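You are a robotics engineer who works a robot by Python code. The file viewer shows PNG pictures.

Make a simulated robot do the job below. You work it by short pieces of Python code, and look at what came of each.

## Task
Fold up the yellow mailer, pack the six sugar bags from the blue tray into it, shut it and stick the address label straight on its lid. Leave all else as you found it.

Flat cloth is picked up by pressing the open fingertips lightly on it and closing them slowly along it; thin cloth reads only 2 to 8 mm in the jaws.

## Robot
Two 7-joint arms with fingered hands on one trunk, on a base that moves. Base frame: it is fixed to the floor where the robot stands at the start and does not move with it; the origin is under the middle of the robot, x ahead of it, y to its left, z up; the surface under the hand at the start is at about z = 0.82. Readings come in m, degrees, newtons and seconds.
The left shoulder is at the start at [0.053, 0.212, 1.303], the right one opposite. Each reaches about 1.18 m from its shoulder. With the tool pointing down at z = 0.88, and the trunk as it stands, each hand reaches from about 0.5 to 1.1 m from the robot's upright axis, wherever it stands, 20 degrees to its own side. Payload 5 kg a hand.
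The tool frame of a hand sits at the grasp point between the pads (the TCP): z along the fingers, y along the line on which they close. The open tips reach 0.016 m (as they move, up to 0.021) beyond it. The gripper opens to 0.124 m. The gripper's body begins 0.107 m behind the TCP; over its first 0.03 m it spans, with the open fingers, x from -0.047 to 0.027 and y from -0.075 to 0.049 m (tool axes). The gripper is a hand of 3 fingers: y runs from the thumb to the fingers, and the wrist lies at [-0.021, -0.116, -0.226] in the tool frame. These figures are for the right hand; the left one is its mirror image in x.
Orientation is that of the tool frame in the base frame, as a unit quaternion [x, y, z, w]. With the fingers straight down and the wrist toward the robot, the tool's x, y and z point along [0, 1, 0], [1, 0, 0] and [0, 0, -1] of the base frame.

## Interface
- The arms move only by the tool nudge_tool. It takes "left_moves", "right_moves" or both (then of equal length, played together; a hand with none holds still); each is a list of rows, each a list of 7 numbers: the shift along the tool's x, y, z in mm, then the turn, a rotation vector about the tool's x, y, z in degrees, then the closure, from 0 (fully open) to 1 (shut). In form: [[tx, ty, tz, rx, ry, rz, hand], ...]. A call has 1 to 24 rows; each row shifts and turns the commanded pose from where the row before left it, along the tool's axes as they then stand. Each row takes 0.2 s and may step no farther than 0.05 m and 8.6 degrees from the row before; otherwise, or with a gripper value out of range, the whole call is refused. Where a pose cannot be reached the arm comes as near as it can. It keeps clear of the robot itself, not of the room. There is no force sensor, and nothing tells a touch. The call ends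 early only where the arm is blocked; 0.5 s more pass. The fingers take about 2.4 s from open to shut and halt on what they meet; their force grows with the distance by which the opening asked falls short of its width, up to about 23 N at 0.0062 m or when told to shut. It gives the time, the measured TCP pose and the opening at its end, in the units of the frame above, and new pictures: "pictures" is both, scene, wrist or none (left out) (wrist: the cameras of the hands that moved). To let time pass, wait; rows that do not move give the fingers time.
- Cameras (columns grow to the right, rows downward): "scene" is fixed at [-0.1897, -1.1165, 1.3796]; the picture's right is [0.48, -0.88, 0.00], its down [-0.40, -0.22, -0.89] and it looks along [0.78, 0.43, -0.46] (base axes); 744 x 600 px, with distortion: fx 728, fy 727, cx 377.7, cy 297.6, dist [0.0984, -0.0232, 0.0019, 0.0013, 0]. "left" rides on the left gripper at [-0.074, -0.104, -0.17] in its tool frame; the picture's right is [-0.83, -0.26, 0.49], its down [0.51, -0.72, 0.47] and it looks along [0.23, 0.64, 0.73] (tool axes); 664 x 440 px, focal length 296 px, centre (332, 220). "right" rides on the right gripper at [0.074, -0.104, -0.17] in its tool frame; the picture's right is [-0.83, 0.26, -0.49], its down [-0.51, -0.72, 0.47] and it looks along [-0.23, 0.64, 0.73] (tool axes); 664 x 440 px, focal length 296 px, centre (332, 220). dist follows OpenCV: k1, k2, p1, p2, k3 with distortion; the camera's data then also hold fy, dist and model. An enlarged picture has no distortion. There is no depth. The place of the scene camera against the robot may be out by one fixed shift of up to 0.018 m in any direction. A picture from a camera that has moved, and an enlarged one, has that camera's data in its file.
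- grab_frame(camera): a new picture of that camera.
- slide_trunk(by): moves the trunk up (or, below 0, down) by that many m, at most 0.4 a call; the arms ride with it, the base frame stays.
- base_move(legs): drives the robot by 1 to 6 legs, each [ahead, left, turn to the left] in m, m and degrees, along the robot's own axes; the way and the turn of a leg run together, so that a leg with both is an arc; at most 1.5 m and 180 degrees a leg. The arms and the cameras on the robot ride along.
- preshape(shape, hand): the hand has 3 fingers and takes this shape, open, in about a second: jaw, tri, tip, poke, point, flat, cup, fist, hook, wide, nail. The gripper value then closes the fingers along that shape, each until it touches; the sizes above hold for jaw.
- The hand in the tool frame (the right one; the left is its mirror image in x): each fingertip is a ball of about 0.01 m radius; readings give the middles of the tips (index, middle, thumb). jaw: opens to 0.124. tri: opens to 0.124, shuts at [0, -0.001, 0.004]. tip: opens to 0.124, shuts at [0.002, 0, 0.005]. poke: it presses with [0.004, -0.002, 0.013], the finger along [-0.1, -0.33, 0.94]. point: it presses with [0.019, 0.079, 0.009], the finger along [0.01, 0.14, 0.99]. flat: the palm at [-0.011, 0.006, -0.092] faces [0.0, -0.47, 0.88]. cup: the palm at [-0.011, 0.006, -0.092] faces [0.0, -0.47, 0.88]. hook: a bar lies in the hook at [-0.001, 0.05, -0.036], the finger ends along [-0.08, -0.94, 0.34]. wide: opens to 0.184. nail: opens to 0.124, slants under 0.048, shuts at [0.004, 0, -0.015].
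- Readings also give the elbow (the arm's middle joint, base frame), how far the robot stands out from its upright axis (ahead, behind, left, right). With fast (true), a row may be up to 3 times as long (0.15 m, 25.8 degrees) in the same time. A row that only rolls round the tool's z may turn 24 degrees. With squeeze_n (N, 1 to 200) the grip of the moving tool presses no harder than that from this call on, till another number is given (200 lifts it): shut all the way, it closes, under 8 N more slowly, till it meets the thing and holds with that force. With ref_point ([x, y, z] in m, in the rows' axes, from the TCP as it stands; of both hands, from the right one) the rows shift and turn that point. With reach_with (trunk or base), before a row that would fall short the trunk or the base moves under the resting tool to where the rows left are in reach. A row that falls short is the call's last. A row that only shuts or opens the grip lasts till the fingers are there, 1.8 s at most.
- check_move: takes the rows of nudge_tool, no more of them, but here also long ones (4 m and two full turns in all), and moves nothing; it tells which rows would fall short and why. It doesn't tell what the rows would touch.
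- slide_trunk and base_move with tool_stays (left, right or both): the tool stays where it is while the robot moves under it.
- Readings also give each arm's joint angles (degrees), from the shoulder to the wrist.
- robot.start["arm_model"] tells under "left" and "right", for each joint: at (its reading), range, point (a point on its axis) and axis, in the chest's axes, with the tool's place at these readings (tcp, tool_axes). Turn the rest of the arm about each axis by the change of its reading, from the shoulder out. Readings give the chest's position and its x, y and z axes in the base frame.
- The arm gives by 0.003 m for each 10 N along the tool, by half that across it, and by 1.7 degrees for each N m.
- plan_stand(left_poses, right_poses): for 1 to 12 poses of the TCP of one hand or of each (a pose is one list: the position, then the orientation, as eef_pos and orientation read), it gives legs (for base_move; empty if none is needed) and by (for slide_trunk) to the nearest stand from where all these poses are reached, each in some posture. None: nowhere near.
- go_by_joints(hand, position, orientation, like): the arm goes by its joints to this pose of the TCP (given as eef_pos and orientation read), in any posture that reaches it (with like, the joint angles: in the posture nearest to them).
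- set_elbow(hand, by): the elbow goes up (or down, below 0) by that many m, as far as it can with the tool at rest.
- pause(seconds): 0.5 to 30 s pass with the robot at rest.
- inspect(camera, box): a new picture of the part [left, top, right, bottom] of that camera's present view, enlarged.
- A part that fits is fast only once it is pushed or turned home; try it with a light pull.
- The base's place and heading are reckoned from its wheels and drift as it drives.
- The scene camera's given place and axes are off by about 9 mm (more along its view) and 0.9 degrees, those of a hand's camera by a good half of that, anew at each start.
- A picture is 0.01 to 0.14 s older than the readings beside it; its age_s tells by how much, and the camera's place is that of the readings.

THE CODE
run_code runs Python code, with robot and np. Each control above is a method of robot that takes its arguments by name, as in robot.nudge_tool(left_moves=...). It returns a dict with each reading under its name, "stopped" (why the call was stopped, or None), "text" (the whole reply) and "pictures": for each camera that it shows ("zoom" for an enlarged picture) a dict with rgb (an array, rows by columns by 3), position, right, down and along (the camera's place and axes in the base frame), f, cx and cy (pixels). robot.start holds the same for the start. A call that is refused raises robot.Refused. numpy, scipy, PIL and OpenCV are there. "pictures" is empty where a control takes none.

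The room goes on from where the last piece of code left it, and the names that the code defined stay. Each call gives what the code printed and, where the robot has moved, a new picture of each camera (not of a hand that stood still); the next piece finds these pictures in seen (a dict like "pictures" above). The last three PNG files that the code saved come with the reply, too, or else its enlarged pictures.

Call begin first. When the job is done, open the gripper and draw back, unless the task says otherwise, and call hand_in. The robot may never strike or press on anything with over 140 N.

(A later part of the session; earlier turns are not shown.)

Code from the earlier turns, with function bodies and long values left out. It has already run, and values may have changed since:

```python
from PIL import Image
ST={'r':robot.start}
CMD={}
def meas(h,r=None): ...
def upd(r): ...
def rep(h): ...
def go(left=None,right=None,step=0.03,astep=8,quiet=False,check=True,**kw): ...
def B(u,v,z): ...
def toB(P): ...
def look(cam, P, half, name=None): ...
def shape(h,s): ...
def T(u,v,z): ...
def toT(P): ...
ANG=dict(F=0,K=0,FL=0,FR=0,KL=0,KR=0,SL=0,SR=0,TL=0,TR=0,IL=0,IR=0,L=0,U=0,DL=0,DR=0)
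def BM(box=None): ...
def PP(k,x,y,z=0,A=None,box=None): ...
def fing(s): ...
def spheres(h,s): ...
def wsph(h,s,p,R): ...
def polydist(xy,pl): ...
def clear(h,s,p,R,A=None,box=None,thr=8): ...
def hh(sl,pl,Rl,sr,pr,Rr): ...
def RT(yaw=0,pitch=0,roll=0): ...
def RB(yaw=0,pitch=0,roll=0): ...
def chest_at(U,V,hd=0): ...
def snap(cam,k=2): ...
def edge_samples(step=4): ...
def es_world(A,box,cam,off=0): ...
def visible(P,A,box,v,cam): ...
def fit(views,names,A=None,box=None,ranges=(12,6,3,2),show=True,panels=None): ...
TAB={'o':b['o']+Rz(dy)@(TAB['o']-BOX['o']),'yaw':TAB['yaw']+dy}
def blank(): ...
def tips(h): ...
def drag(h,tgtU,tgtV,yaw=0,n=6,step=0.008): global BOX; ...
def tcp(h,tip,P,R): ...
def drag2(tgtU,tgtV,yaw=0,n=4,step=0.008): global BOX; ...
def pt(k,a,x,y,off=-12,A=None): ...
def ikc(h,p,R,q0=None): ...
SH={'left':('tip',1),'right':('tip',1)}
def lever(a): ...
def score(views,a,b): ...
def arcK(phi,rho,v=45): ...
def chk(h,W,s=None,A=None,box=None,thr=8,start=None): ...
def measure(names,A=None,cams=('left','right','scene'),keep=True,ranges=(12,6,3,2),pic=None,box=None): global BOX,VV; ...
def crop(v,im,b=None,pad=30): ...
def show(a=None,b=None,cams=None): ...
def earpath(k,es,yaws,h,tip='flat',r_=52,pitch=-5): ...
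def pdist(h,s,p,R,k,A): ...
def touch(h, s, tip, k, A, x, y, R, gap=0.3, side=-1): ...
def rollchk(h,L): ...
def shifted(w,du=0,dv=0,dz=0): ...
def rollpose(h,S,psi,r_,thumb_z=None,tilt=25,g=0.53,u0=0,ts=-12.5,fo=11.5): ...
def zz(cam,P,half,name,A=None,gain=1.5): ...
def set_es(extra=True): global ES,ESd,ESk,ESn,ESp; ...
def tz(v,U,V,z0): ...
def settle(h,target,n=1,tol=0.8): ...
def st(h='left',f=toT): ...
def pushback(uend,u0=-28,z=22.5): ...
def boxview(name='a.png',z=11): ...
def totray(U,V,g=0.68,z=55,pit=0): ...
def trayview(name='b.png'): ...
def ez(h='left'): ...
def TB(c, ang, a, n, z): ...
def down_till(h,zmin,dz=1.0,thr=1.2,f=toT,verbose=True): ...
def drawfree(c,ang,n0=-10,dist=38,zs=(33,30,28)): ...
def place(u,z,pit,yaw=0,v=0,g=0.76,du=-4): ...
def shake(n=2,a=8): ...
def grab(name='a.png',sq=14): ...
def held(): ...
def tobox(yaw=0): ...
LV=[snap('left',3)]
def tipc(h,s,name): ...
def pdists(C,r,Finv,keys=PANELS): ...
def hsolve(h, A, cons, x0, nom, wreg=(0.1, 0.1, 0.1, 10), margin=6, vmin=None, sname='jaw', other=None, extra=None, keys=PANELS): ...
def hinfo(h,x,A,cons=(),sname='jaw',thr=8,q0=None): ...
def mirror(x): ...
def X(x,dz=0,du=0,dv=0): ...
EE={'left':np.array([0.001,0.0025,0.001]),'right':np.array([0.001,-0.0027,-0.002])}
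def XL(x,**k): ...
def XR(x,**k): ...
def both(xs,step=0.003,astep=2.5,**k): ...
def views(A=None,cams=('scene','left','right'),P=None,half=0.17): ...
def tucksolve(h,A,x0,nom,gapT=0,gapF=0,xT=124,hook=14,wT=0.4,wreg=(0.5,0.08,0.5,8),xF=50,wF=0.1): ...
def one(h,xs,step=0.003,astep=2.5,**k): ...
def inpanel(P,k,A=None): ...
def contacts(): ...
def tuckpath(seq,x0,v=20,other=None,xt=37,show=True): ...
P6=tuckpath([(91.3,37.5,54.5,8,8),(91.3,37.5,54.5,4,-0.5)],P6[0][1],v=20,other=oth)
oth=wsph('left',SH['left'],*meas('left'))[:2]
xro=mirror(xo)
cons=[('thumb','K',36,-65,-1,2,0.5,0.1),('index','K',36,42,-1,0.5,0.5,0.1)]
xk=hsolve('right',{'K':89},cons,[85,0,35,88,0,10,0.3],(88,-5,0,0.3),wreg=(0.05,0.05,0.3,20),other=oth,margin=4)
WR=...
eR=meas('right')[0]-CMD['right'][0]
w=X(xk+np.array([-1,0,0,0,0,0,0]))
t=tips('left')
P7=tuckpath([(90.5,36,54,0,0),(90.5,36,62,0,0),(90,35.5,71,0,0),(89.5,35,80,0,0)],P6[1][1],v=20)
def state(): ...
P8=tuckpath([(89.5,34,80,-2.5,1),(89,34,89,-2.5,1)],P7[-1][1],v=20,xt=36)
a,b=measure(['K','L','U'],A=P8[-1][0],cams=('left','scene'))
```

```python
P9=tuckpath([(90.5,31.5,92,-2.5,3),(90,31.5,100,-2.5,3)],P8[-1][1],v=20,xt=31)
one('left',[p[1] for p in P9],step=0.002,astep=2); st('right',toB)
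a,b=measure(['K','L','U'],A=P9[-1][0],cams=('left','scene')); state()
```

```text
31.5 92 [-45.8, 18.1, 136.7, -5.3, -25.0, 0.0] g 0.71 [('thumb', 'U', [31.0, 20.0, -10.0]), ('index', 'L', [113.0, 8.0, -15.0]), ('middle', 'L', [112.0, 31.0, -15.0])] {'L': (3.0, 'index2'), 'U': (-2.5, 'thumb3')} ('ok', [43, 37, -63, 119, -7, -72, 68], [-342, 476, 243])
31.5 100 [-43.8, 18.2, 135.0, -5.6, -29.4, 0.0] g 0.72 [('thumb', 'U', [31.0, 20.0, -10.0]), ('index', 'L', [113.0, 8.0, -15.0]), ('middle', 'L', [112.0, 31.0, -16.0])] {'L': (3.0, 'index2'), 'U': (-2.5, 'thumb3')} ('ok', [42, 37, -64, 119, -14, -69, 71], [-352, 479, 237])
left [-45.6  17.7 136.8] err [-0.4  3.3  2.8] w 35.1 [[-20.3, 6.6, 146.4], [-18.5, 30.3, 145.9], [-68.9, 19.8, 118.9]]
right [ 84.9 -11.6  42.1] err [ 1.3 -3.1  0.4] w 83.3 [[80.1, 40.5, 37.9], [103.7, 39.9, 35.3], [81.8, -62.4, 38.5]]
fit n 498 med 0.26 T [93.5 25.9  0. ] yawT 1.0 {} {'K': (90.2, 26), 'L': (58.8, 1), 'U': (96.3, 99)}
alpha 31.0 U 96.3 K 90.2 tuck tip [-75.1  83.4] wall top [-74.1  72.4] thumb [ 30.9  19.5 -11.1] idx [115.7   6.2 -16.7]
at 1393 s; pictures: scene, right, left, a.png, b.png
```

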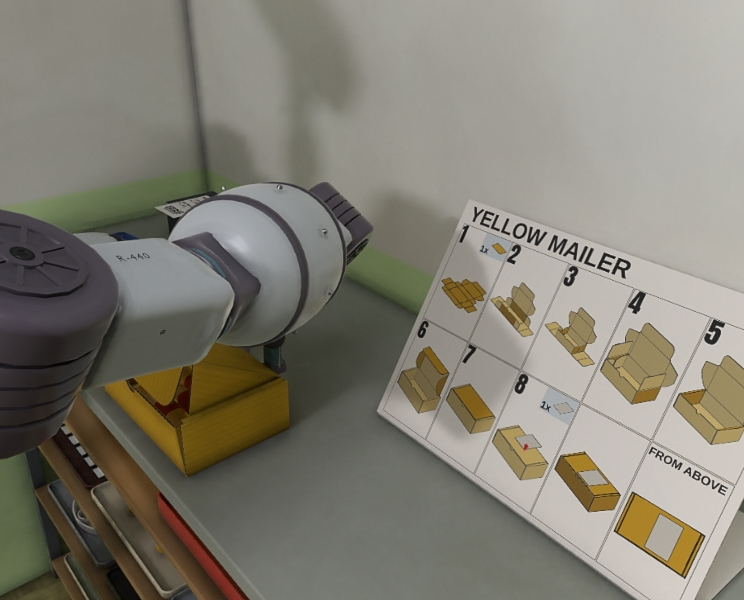

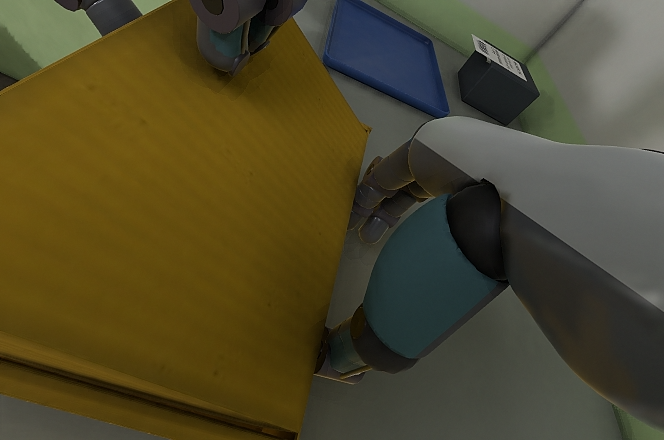

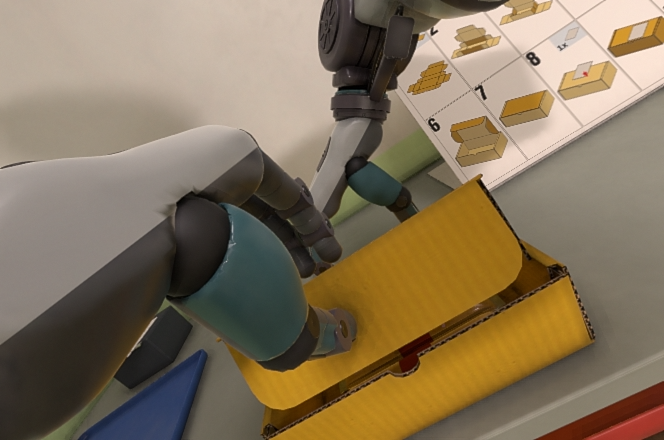

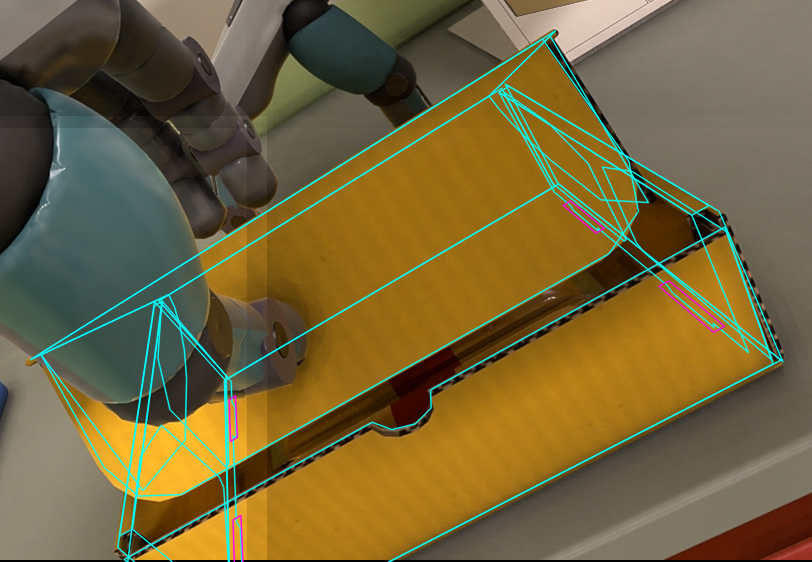

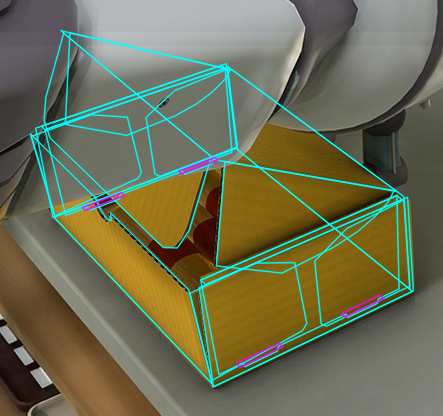

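```python
P10=tuckpath([(90.2,31,103.5,-2.5,2),(90.2,29.5,105,-2.5,0)],P9[-1][1],v=20,xt=31)
one('left',[p[1] for p in P10],step=0.002,astep=2)
a,b=measure(['K','L','U'],A={**P10[-1][0],'U':101},cams=('left','scene'),pic=('left',)); state()
if toB(PP('U',65.5,0,-1.5))[0]>-72.3:
    P11=tuckpath([(90.2,26,105,-2.5,-1),(90.2,22,104,-2.5,-1)],P10[-1][1],v=20,xt=31)
    one('left',[p[1] for p in P11],step=0.002,astep=2); st('right',toB)
    a,b=measure(['K','L','U'],A={**P11[-1][0],'U':100},cams=('left','scene')); state()
```

```text
31 103.5 [-44.1, 18.2, 132.9, -5.7, -31.4, 0.0] g 0.73 [('thumb', 'U', [31.0, 20.0, -10.0]), ('index', 'L', [113.0, 8.0, -14.0]), ('middle', 'L', [111.0, 31.0, -15.0])] {'L': (2.0, 'index2'), 'U': (-2.5, 'thumb3')} ('ok', [41, 38, -64, 119, -17, -68, 72], [-357, 480, 234])
29.5 105 [-45.8, 18.3, 128.8, -5.9, -32.7, 0.0] g 0.75 [('thumb', 'U', [31.0, 20.0, -10.0]), ('index', 'L', [113.0, 8.0, -12.0]), ('middle', 'L', [111.0, 31.0, -13.0])] {'L': (0.0, 'index2'), 'U': (-2.5, 'thumb3')} ('ok', [40, 38, -64, 118, -19, -67, 73], [-362, 481, 231])
left [-47.9  18.5 130.1] err [-0.4  3.9  2.3] w 31.5 [[-23.5, 6.6, 139.5], [-22.8, 31.3, 139.9], [-67.4, 21.1, 113.1]]
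fit n 515 med 0.32 T [93.9 25.5  0. ] yawT 1.09 {} {'K': (90.1, 25), 'L': (59.7, 35), 'U': (99.3, 83)}
alpha 30.3 U 99.3 K 90.1 tuck tip [-72.   80.2] wall top [-74.1  72.4] thumb [33.3 21.6 -9.4] idx [114.8   7.  -10.6]
26 105 [-49.1, 18.4, 121.2, -6.1, -35.6, 0.0] g 0.75 [('thumb', 'U', [31.0, 20.0, -10.0]), ('index', 'L', [113.0, 8.0, -11.0]), ('middle', 'L', [111.0, 31.0, -12.0])] {'L': (-1.0, 'index2'), 'U': (-2.5, 'thumb3')} ('ok', [38, 38, -65, 118, -25, -65, 76], [-373, 481, 223])
22 104 [-52.4, 18.4, 112.9, -6.2, -38.8, 0.0] g 0.75 [('thumb', 'U', [31.0, 20.0, -10.0]), ('index', 'L', [113.0, 8.0, -11.0]), ('middle', 'L', [111.0, 31.0, -11.0])] {'L': (-1.0, 'index2'), 'U': (-2.5, 'thumb3')} ('ok', [36, 38, -65, 117, -31, -64, 79], [-385, 481, 216])
left [-54.4  17.9 113.1] err [-0.5  3.2  1.2] w 30.8 [[-32.5, 6.1, 124.5], [-30.6, 30.7, 125.6], [-72.2, 20.2, 93.0]]
right [ 84.  -12.1  42. ] err [ 1.3 -3.3  0.3] w 86.8 [[78.7, 40.4, 37.9], [103.2, 40.1, 34.8], [80.6, -66.4, 38.8]]
fit n 440 med 0.15 T [93.5 25.3  0. ] yawT 0.97 {} {'K': (89.6, 27), 'L': (70.9, 3), 'U': (100.2, 33)}
alpha 19.6 U 100.2 K 89.6 tuck tip [-69.2  53.5] wall top [-74.1  72.4] thumb [ 27.   20.3 -10.6] idx [114.2   6.3 -14.7]
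at 1397 s; pictures: scene, left, a.png, b.png
```

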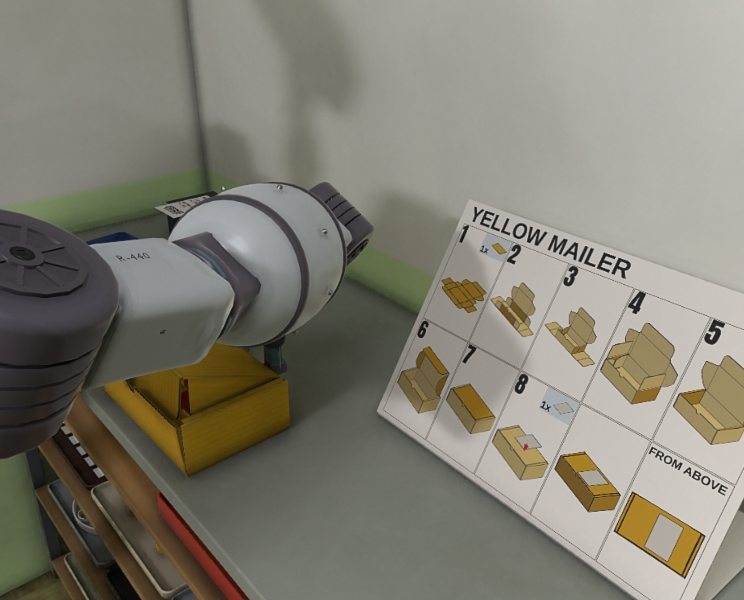

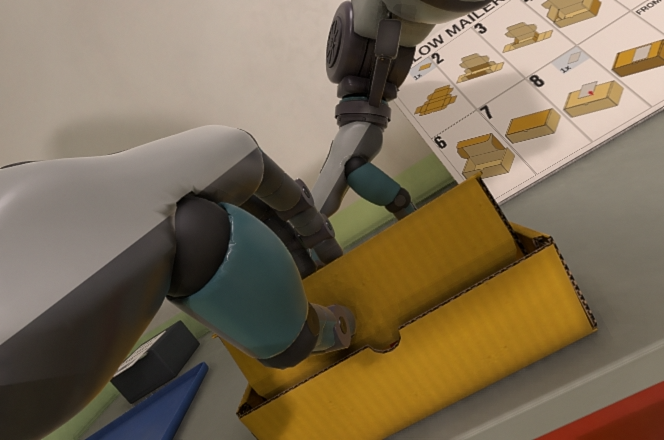

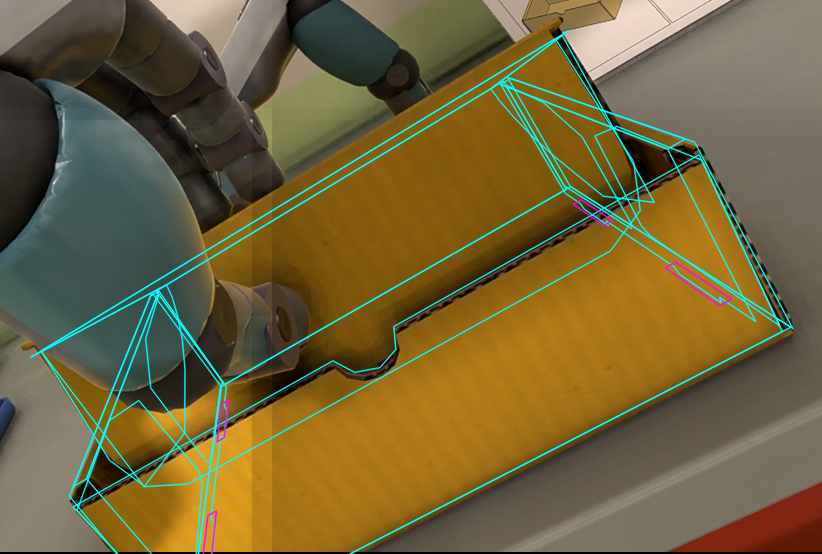

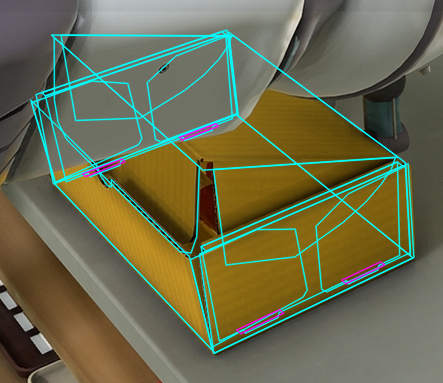

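```python
ANG.update(K=89.8,L=68.2,U=99)
def lidpose(al,pit,g,xl,gap=-1,v=8,yaw=-5,K=89.8,h='left'):
    A={'K':K,'L':180-K-al}; R=RB(yaw,pit); c=tipc(h,('jaw',g),'index')
    P=PP('L',xl,v,-(11.5+gap),A); p=P-R@c[:3]/1000
    return np.r_[toB(p),yaw,pit,0,g],A
seq=[lidpose(22,-34,0.70,112),lidpose(21.5,-24,0.64,110),lidpose(21,-10,0.60,108),lidpose(19,2,0.6,106),lidpose(15,8,0.6,106),lidpose(10,10,0.6,107)]
for x_,A in seq: hinfo('left',x_,{**A,'U':np.interp(180-A['K']-A['L'],[0,22],[90,98])},[('thumb','U'),('index','L'),('middle','L')])
one('left',[s[0] for s in seq],step=0.003,astep=3); st('right',toB)
a,b=measure(['F','K','L','U'],A={**seq[-1][1],'U':94},cams=('left','scene','right'),keep=False)
```

```text
[-55.1, 18.3, 112.5, -5.0, -34.0, 0.0] g 0.70 [('thumb', 'U', [35.0, 20.0, -14.0]), ('index', 'L', [112.0, 8.0, -10.0]), ('middle', 'L', [111.0, 31.0, -11.0])] {'L': (-1.0, 'index2'), 'U': (1.3, 'thumb3')} ('ok', [38, 37, -65, 118, -24, -67, 75], [-374, 478, 220])
[-59.0, 18.7, 114.0, -5.0, -24.0, 0.0] g 0.64 [('thumb', 'U', [32.0, 21.0, -25.0]), ('index', 'L', [110.0, 8.0, -11.0]), ('middle', 'L', [109.0, 31.0, -11.0])] {'L': (-1.0, 'index2')} ('ok', [42, 37, -64, 119, -9, -72, 70], [-350, 477, 236])
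[-61.3, 19.0, 119.9, -5.0, -10.0, 0.0] g 0.60 [('thumb', 'U', [20.0, 22.0, -36.0]), ('index', 'L', [108.0, 8.0, -10.0]), ('middle', 'L', [107.0, 31.0, -11.0])] {'L': (-1.0, 'index2')} ('ok', [47, 35, -61, 117, 11, -79, 62], [-317, 466, 253])
[-60.5, 19.0, 123.2, -5.0, 2.0, 0.0] g 0.60 [('thumb', 'U', [4.0, 22.0, -39.0]), ('index', 'L', [106.0, 8.0, -10.0]), ('middle', 'L', [105.0, 31.0, -11.0])] {'L': (-1.0, 'index2')} ('ok', [49, 32, -58, 112, 24, -86, 56], [-294, 445, 259])
[-62.6, 18.9, 119.9, -5.0, 8.0, 0.0] g 0.60 [('thumb', 'U', [-7.0, 22.0, -40.0]), ('index', 'L', [106.0, 8.0, -10.0]), ('middle', 'L', [105.0, 31.0, -11.0])] {'L': (-1.0, 'index2')} ('ok', [50, 31, -56, 109, 29, -89, 53], [-286, 432, 257])
[-66.1, 18.9, 112.4, -5.0, 10.0, 0.0] g 0.60 [('thumb', 'U', [-14.0, 22.0, -41.0]), ('index', 'L', [107.0, 8.0, -11.0]), ('middle', 'L', [106.0, 31.0, -11.0])] {'L': (-1.0, 'index2')} ('ok', [50, 30, -55, 108, 31, -90, 53], [-286, 428, 254])
left [-66.4  19.  113.4] err [1.3 3.2 2. ] w 49.7 [[-33.8, 8.7, 103.2], [-31.7, 32.3, 103.3], [-102.3, 22.9, 115.3]]
right [ 83.8 -11.9  41.6] err [ 0.7 -3.3 -0.1] w 88.0 [[77.4, 40.9, 37.7], [102.7, 40.4, 34.5], [80.1, -66.6, 37.8]]
fit n 564 med 0.27 T [90.6 23.7  0. ] yawT 1.36 {} {'F': (84.3, 178), 'K': (90.1, 114), 'L': (77.9, 79), 'U': (86.9, 37)}
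at 1401 s; pictures: scene, left, a.png, b.png, c.png
```

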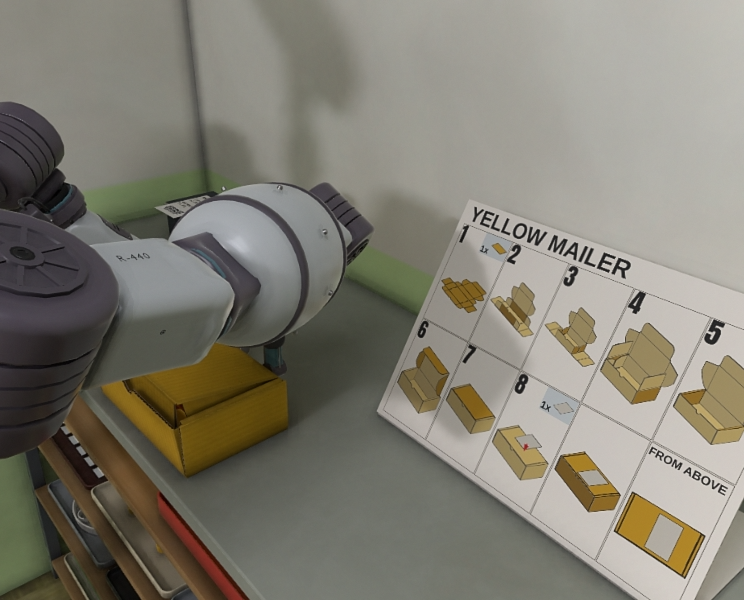

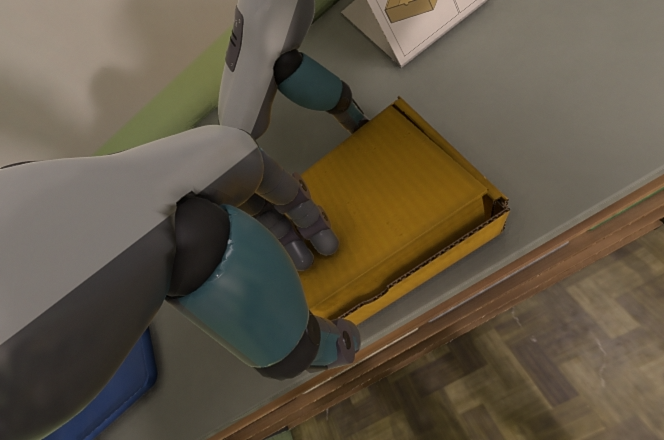

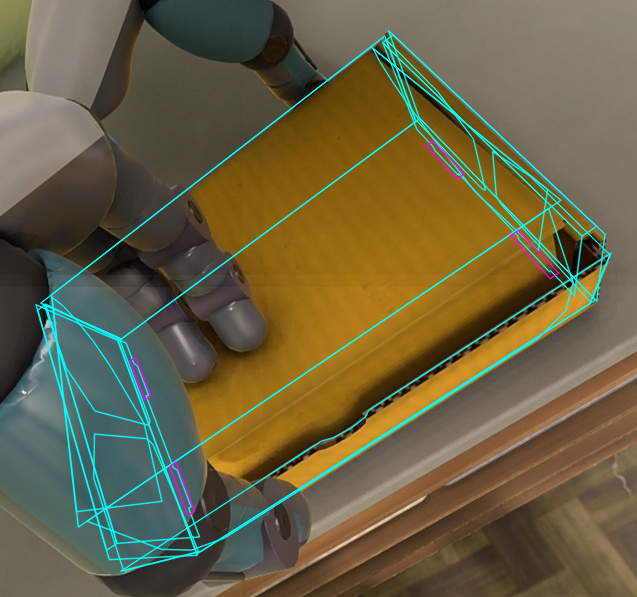

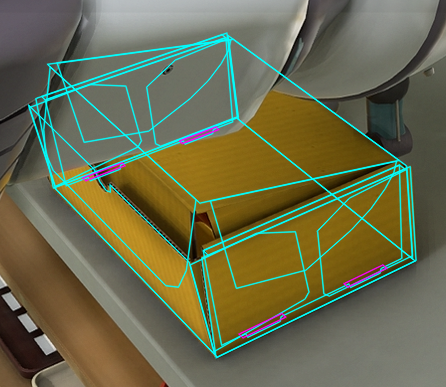

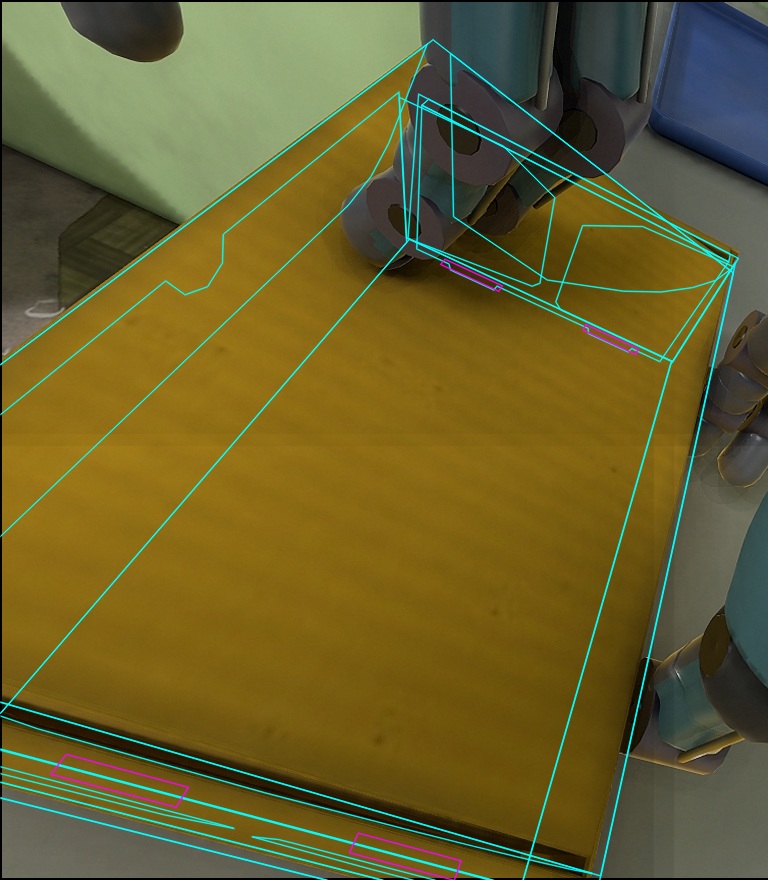

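```python
BOX={'o':T(92,24.5,0),'yaw':TAB['yaw']+1.2}; ANG.update(F=84.5)
for al in (6,3,1,-0.5,-2,-3):
    one('left',[lidpose(al,10,0.6,108)[0]],step=0.003)
    if ez()>5: break
upd(robot.pause(seconds=8)); st('left',toB)
ANG.update(K=89.5,L=91,U=89)
views(cams=('scene','left','right'),P=B(0,0,60),half=0.13)
```

```text
left [-68.   19.  106.8] err [2.3 2.8 2.6] w 48.8 [[-36.7, 7.4, 96.1], [-33.3, 32.2, 96.8], [-104.0, 22.9, 108.6]]
left [-70.6  17.7 100.5] err [0.4 2.2 1.9] w 47.8 [[-39.4, 6.1, 89.8], [-35.9, 30.9, 90.4], [-106.6, 21.7, 102.4]]
left [-70.3  17.8  96.5] err [1.1 2.  1.6] w 48.9 [[-39.1, 6.2, 85.8], [-35.6, 31.0, 86.4], [-106.3, 21.8, 98.4]]
left [-71.4  18.7  95.2] err [0.7 3.1 3.1] w 49.6 [[-38.9, 6.9, 84.5], [-36.7, 31.9, 85.1], [-107.4, 22.6, 97.0]]
left [-70.9  16.6  92.6] err [0.6 0.9 3.4] w 49.6 [[-39.2, 5.8, 82.4], [-36.2, 29.8, 82.6], [-106.9, 20.6, 94.4]]
left [-70.   19.2  92.4] err [2.5 3.  5.1] w 48.5 [[-37.9, 6.2, 81.3], [-35.3, 32.4, 82.4], [-106.0, 23.1, 94.0]]
left [-70.5  18.1  92.3] err [1.6 2.1 5. ] w 49.8 [[-37.1, 5.5, 82.1], [-35.8, 31.2, 82.3], [-106.5, 22.0, 94.0]]
at 1414 s; pictures: scene, left, a.png, b.png, c.png
```

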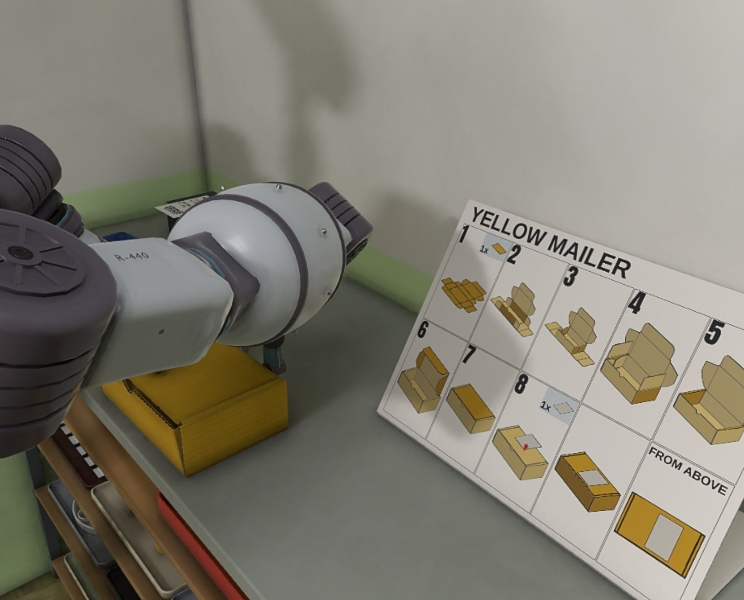

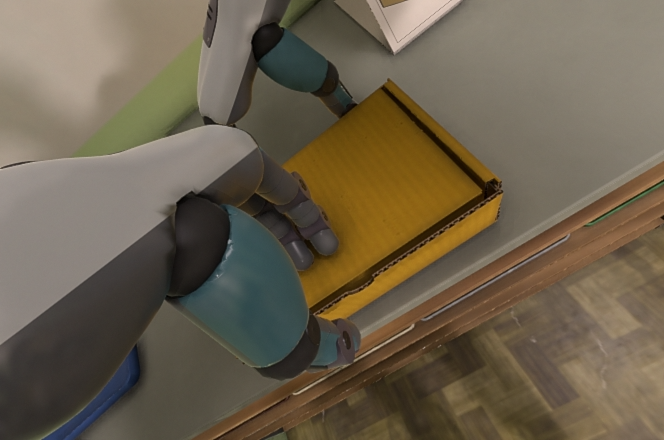

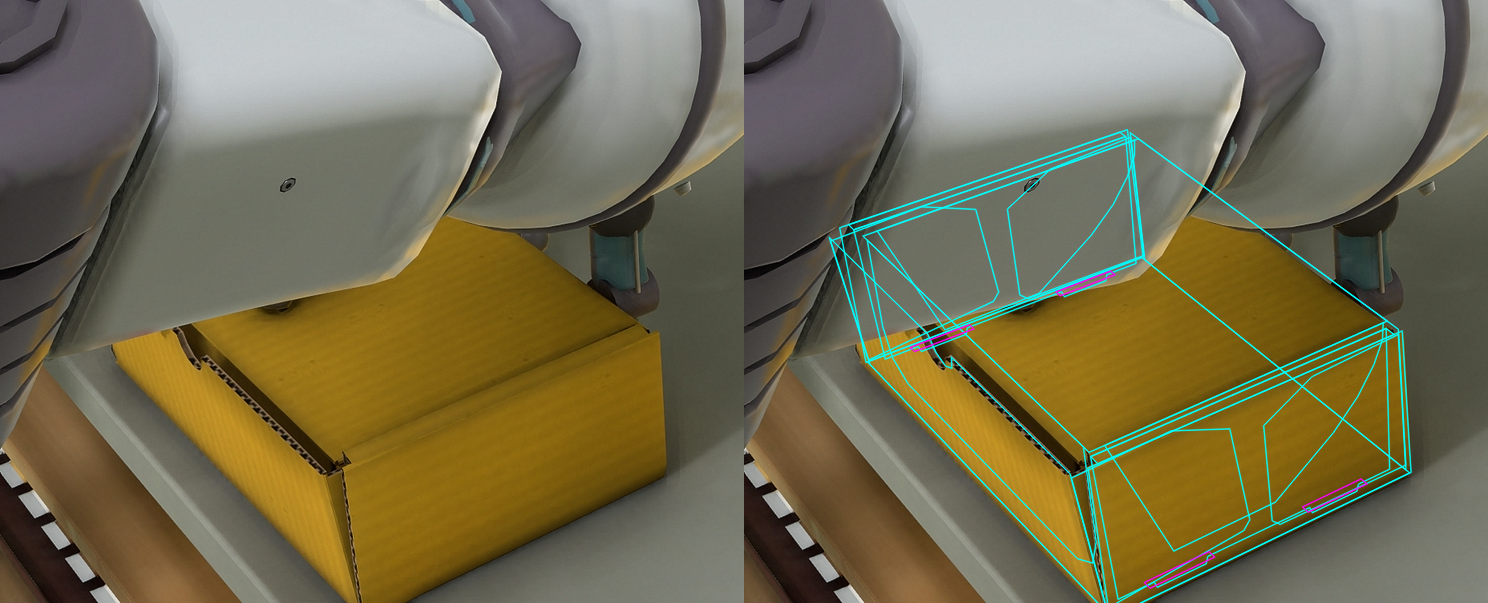

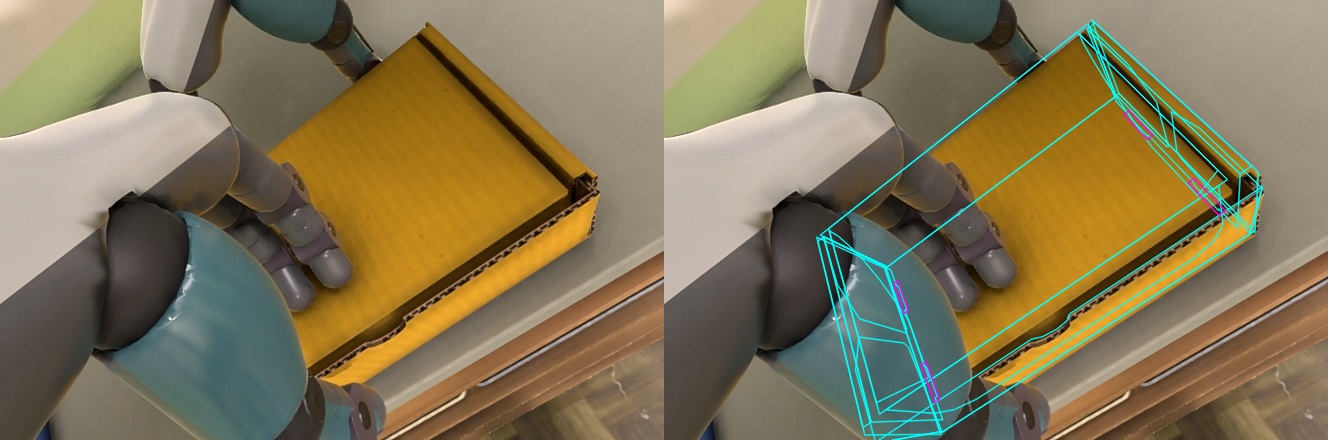

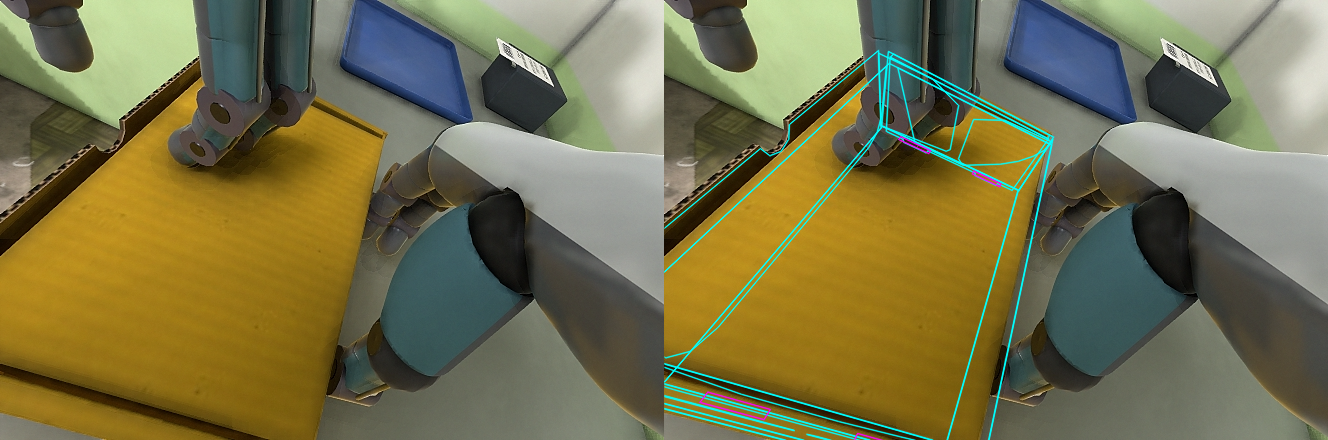

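```python
go(left=[(CMD['left'][0]+[0,0,0.02],None)],step=0.002,quiet=True); upd(robot.pause(seconds=2)); st('left',toB)
ims=[look('right',B(-30,-30,72),0.08)['rgb']]
go(left=[(CMD['left'][0]+[0,0,0.03],None)],right=[X(xk+np.array([12,0,0,0,0,0,0]))],step=0.005,quiet=True); upd(robot.pause(seconds=5))
ims.append(look('right',B(-30,-30,72),0.08)['rgb'])
Image.fromarray(np.clip(np.hstack(ims)*1.5,0,255).astype(np.uint8)).save('c.png')
a,b=measure(['F','K','L'],cams=('left','scene','right'),keep=False,pic=('left','scene'))
```

```text
left [-71.   18.3 109.4] err [1.2 2.5 2.1] w 49.1 [[-37.7, 5.7, 99.0], [-36.4, 31.4, 99.3], [-107.0, 22.3, 111.3]]
fit n 676 med 0.21 T [91.5 25.   0. ] yawT 1.51 {} {'F': (84.4, 278), 'K': (90.1, 130), 'L': (91.5, 101)}
at 1425 s; pictures: scene, right, left, c.png, a.png, b.png
```

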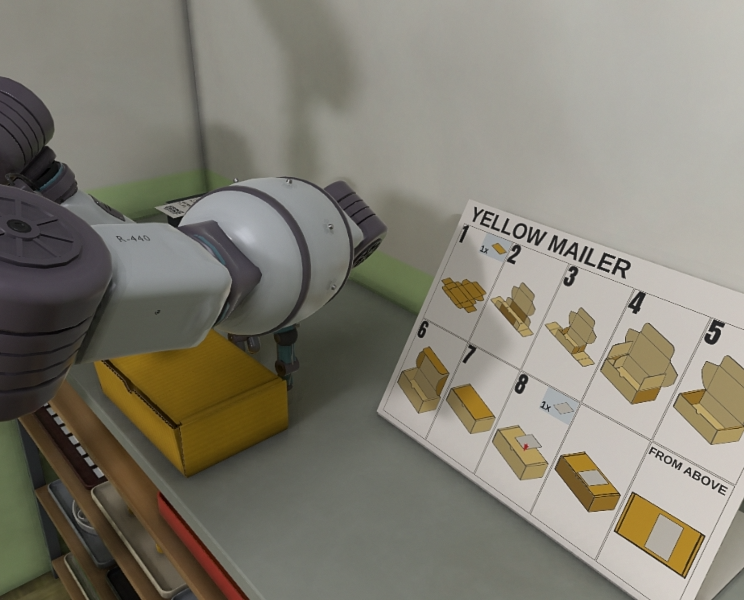

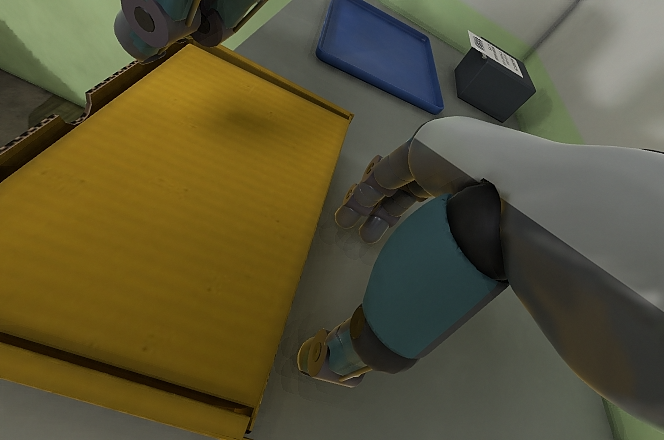

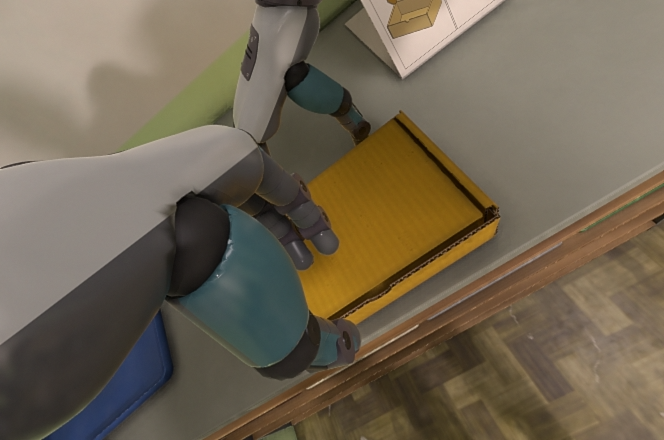

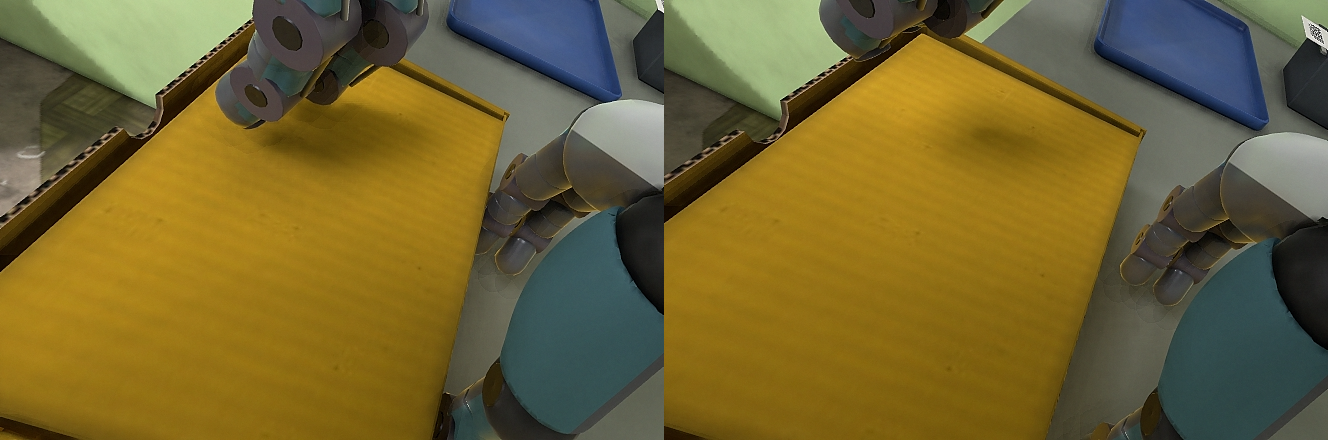

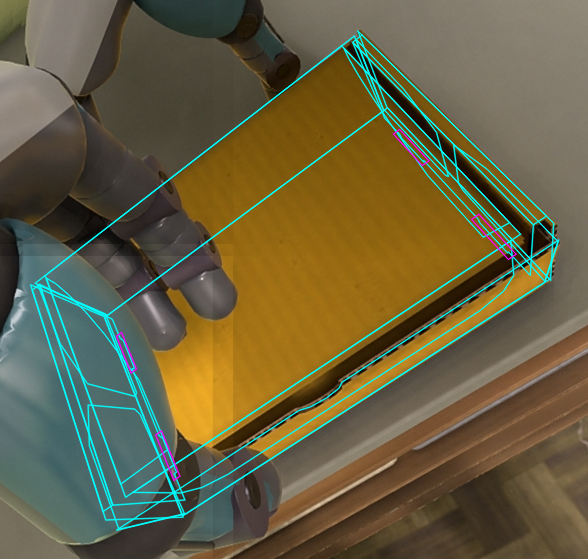

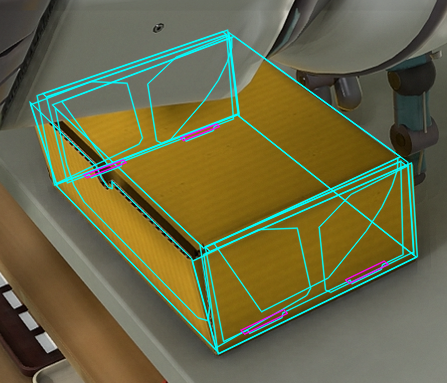

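```python
BOX=b; ANG.update(a); ANG.update(U=89,DL=88,DR=88)
go(right=[X(xk+np.array([20,0,70,0,0,0,0])),X(xk+np.array([10,-90,130,-10,0,0,0])),(T(50,-200,200),RT(45),0.65)],step=0.025,astep=7); SH['right']=('jaw',0.65)
W=[(B(-40,150,190),RB(0,0)),(T(230,480,170),RT(20,-20))]
chk('left',W); go(left=W,step=0.03)
v=snap('left',3); LV.append(v); Image.fromarray(np.clip(v['rgb']*1.4,0,255).astype(np.uint8)).save('a.png')
print(toT(ST['r']['left_elbow']))
```

```text
right pos [ 0.2815 -0.7422  1.0185] err mm [ 1.1 -3.6 -1. ] rot err [ 0.2  0.  -0.3] w 0.0448 q [70.5, 58.9, -72.5, 108.6, 73.3, -52.0, 3.7]
0 {} hh 160 ik ok [51, 46, -52, 118, 32, -84, 56] [-328, 538, 319]
1 {} hh 270 ik ok [49, 54, -46, 89, 18, -54, 59] [-369, 585, 348]
left pos [ 0.7066 -0.1754  0.9908] err mm [1.8 2.3 1.3] rot err [-0.5 -0.1 -0.3] w 0.0491 q [48.2, 53.8, -44.1, 88.7, 18.2, -53.1, 58.1]
[-369.9735  586.532   346.4   ]
at 1433 s; pictures: scene, right, left, a.png
```

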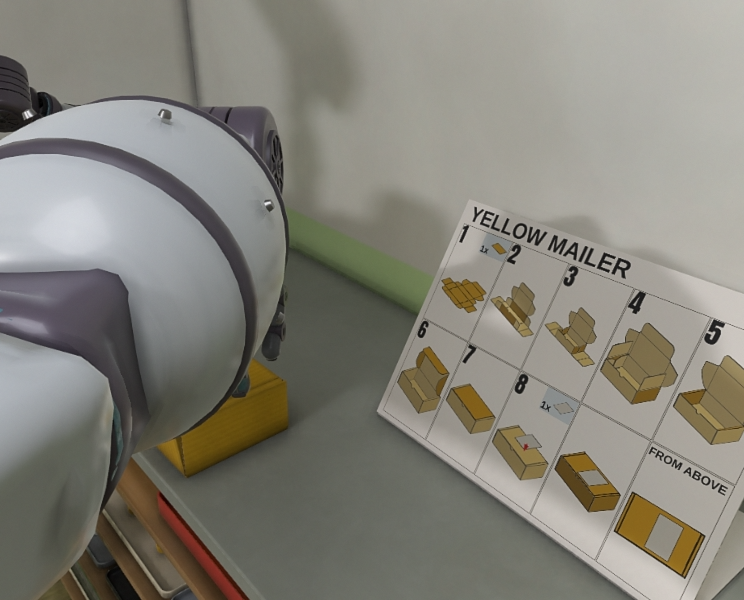

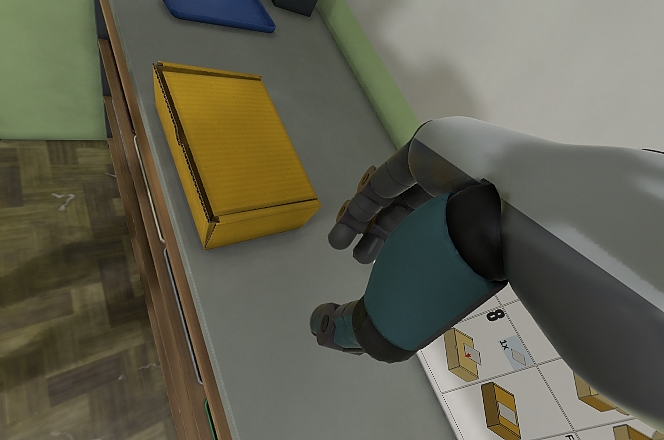

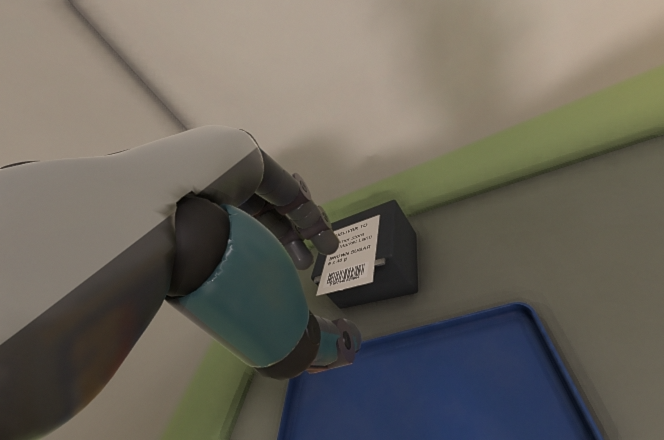

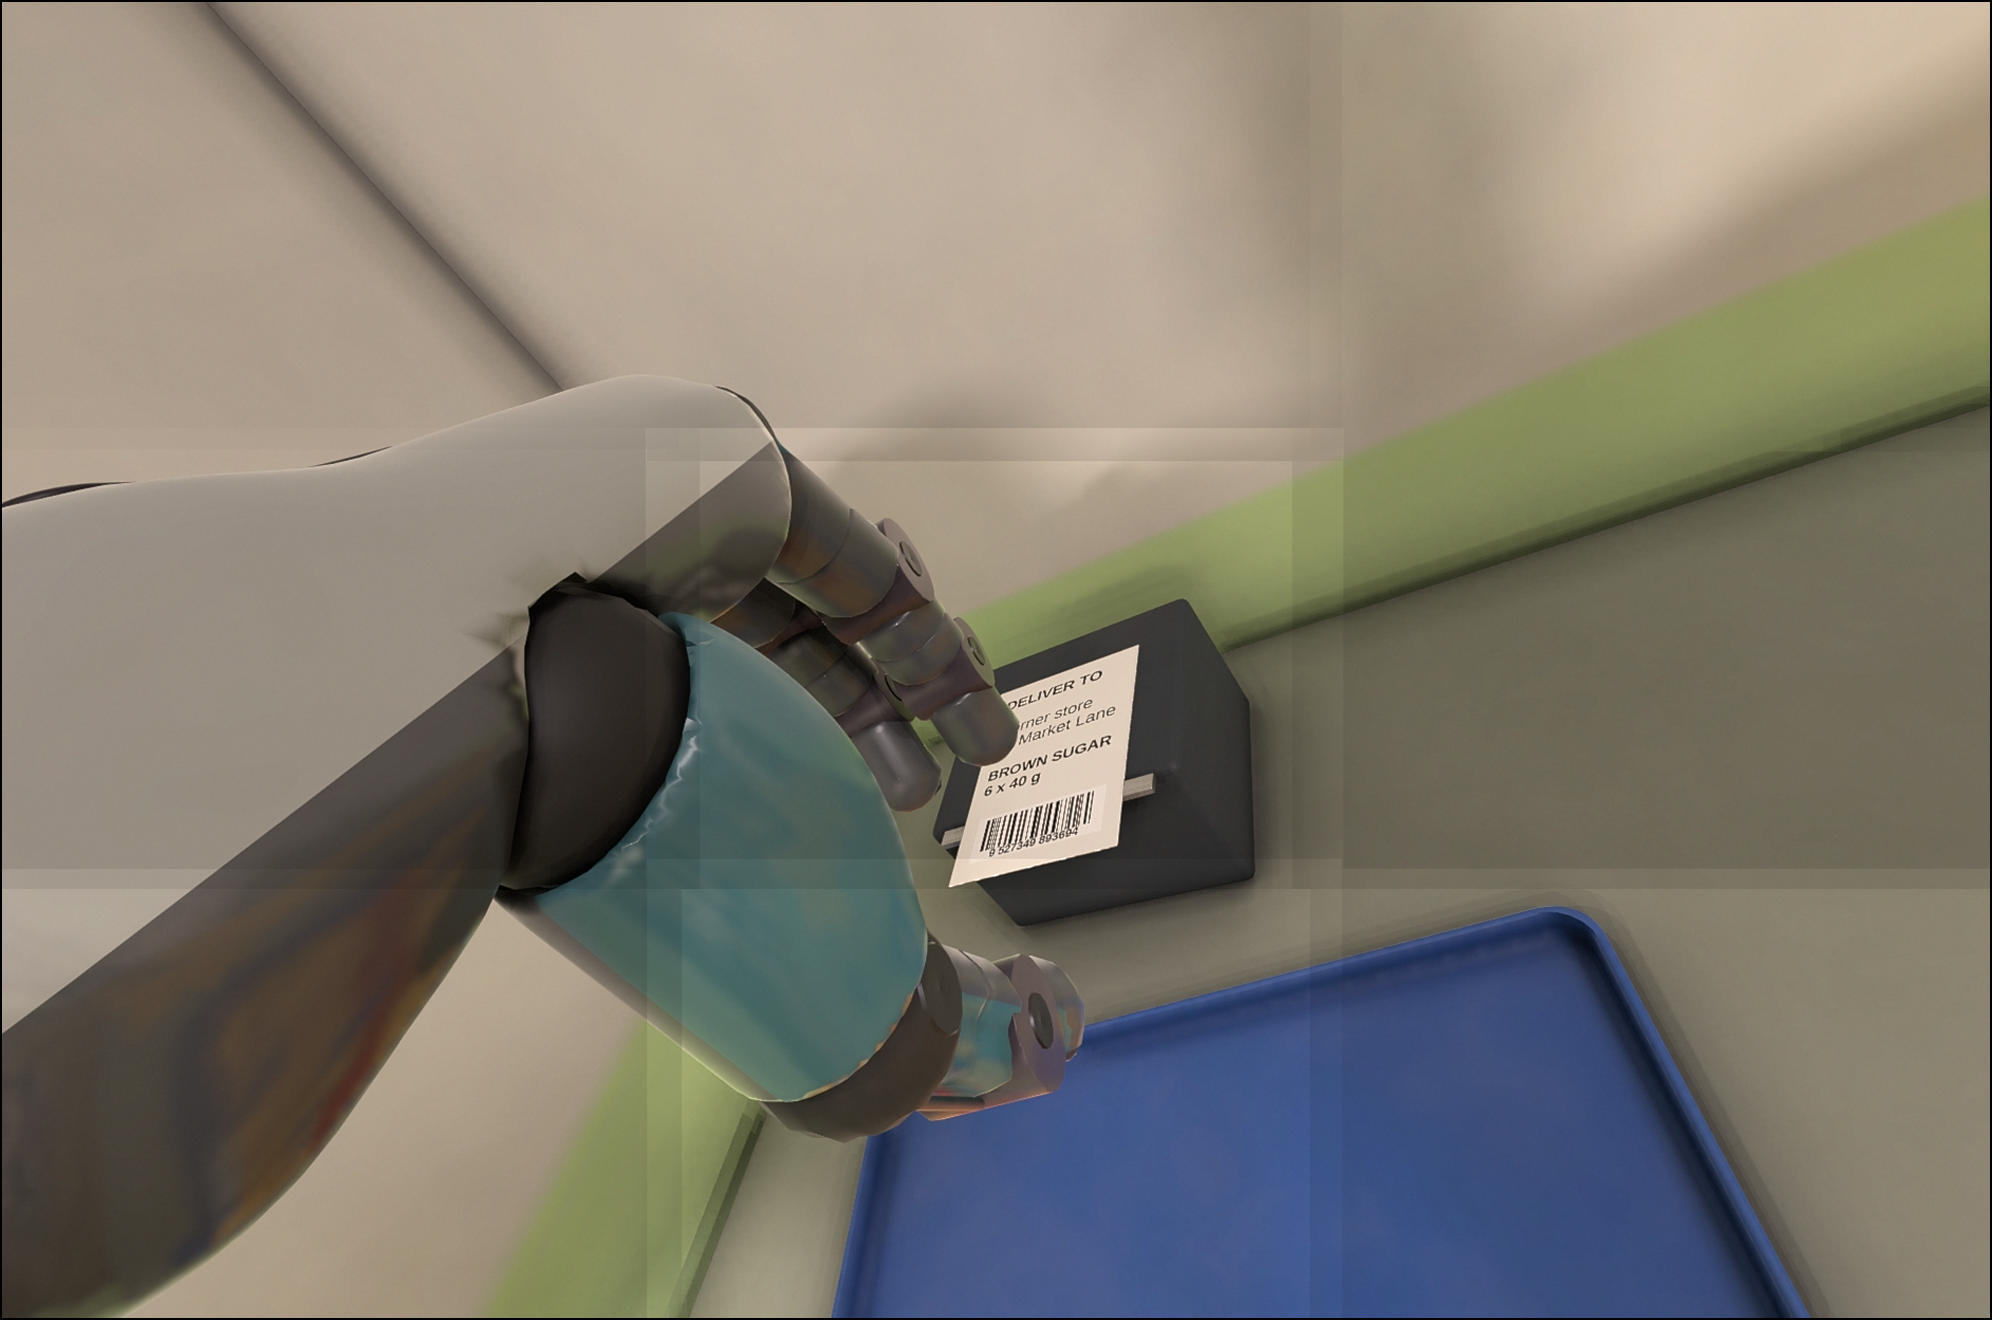

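```python
upd(robot.set_elbow(hand='left',by=-0.1)); print(toT(ST['r']['left_elbow'])); rep('left')
LZ=[]
Ws=[(T(280,520,125),RT(45,-15)),(T(290,560,120),RT(75,-5)),(T(240,590,90),RT(55,-35))]
chk('left',Ws)
for w in Ws:
    go(left=[w],step=0.025,astep=7,quiet=True); print(np.round(toT(ST['r']['left_elbow'])))
    LZ.append(look('left',T(375,550,65),0.085))
Image.fromarray(np.clip(np.vstack([np.hstack([LZ[0]['rgb'],LZ[1]['rgb']]),np.hstack([LZ[2]['rgb'],LZ[2]['rgb']*0])])*1.3,0,255).astype(np.uint8)).save('a.png')
```

```text
[-378.0081  508.0243  244.4   ]
left pos [ 0.7062 -0.1761  0.9918] err mm [1.4 1.6 2.3] rot err [-0.5 -0.  -0.3] w 0.0491 q [36.0, 39.2, -16.4, 88.6, 13.0, -58.0, 36.9]
0 {} hh 490 ik ok [47, 29, -19, 69, -6, -69, 54] [-294, 436, 251]
1 {} hh 522 ik ok [62, 22, -18, 44, -12, -81, 72] [-206, 384, 323]
2 {} hh 514 ik ok [39, 34, -27, 71, -29, -66, 81] [-346, 467, 230]
[-293.  430.  246.]
[-204.  377.  323.]
[-347.  452.  218.]
at 1438 s; pictures: scene, left, a.png
```

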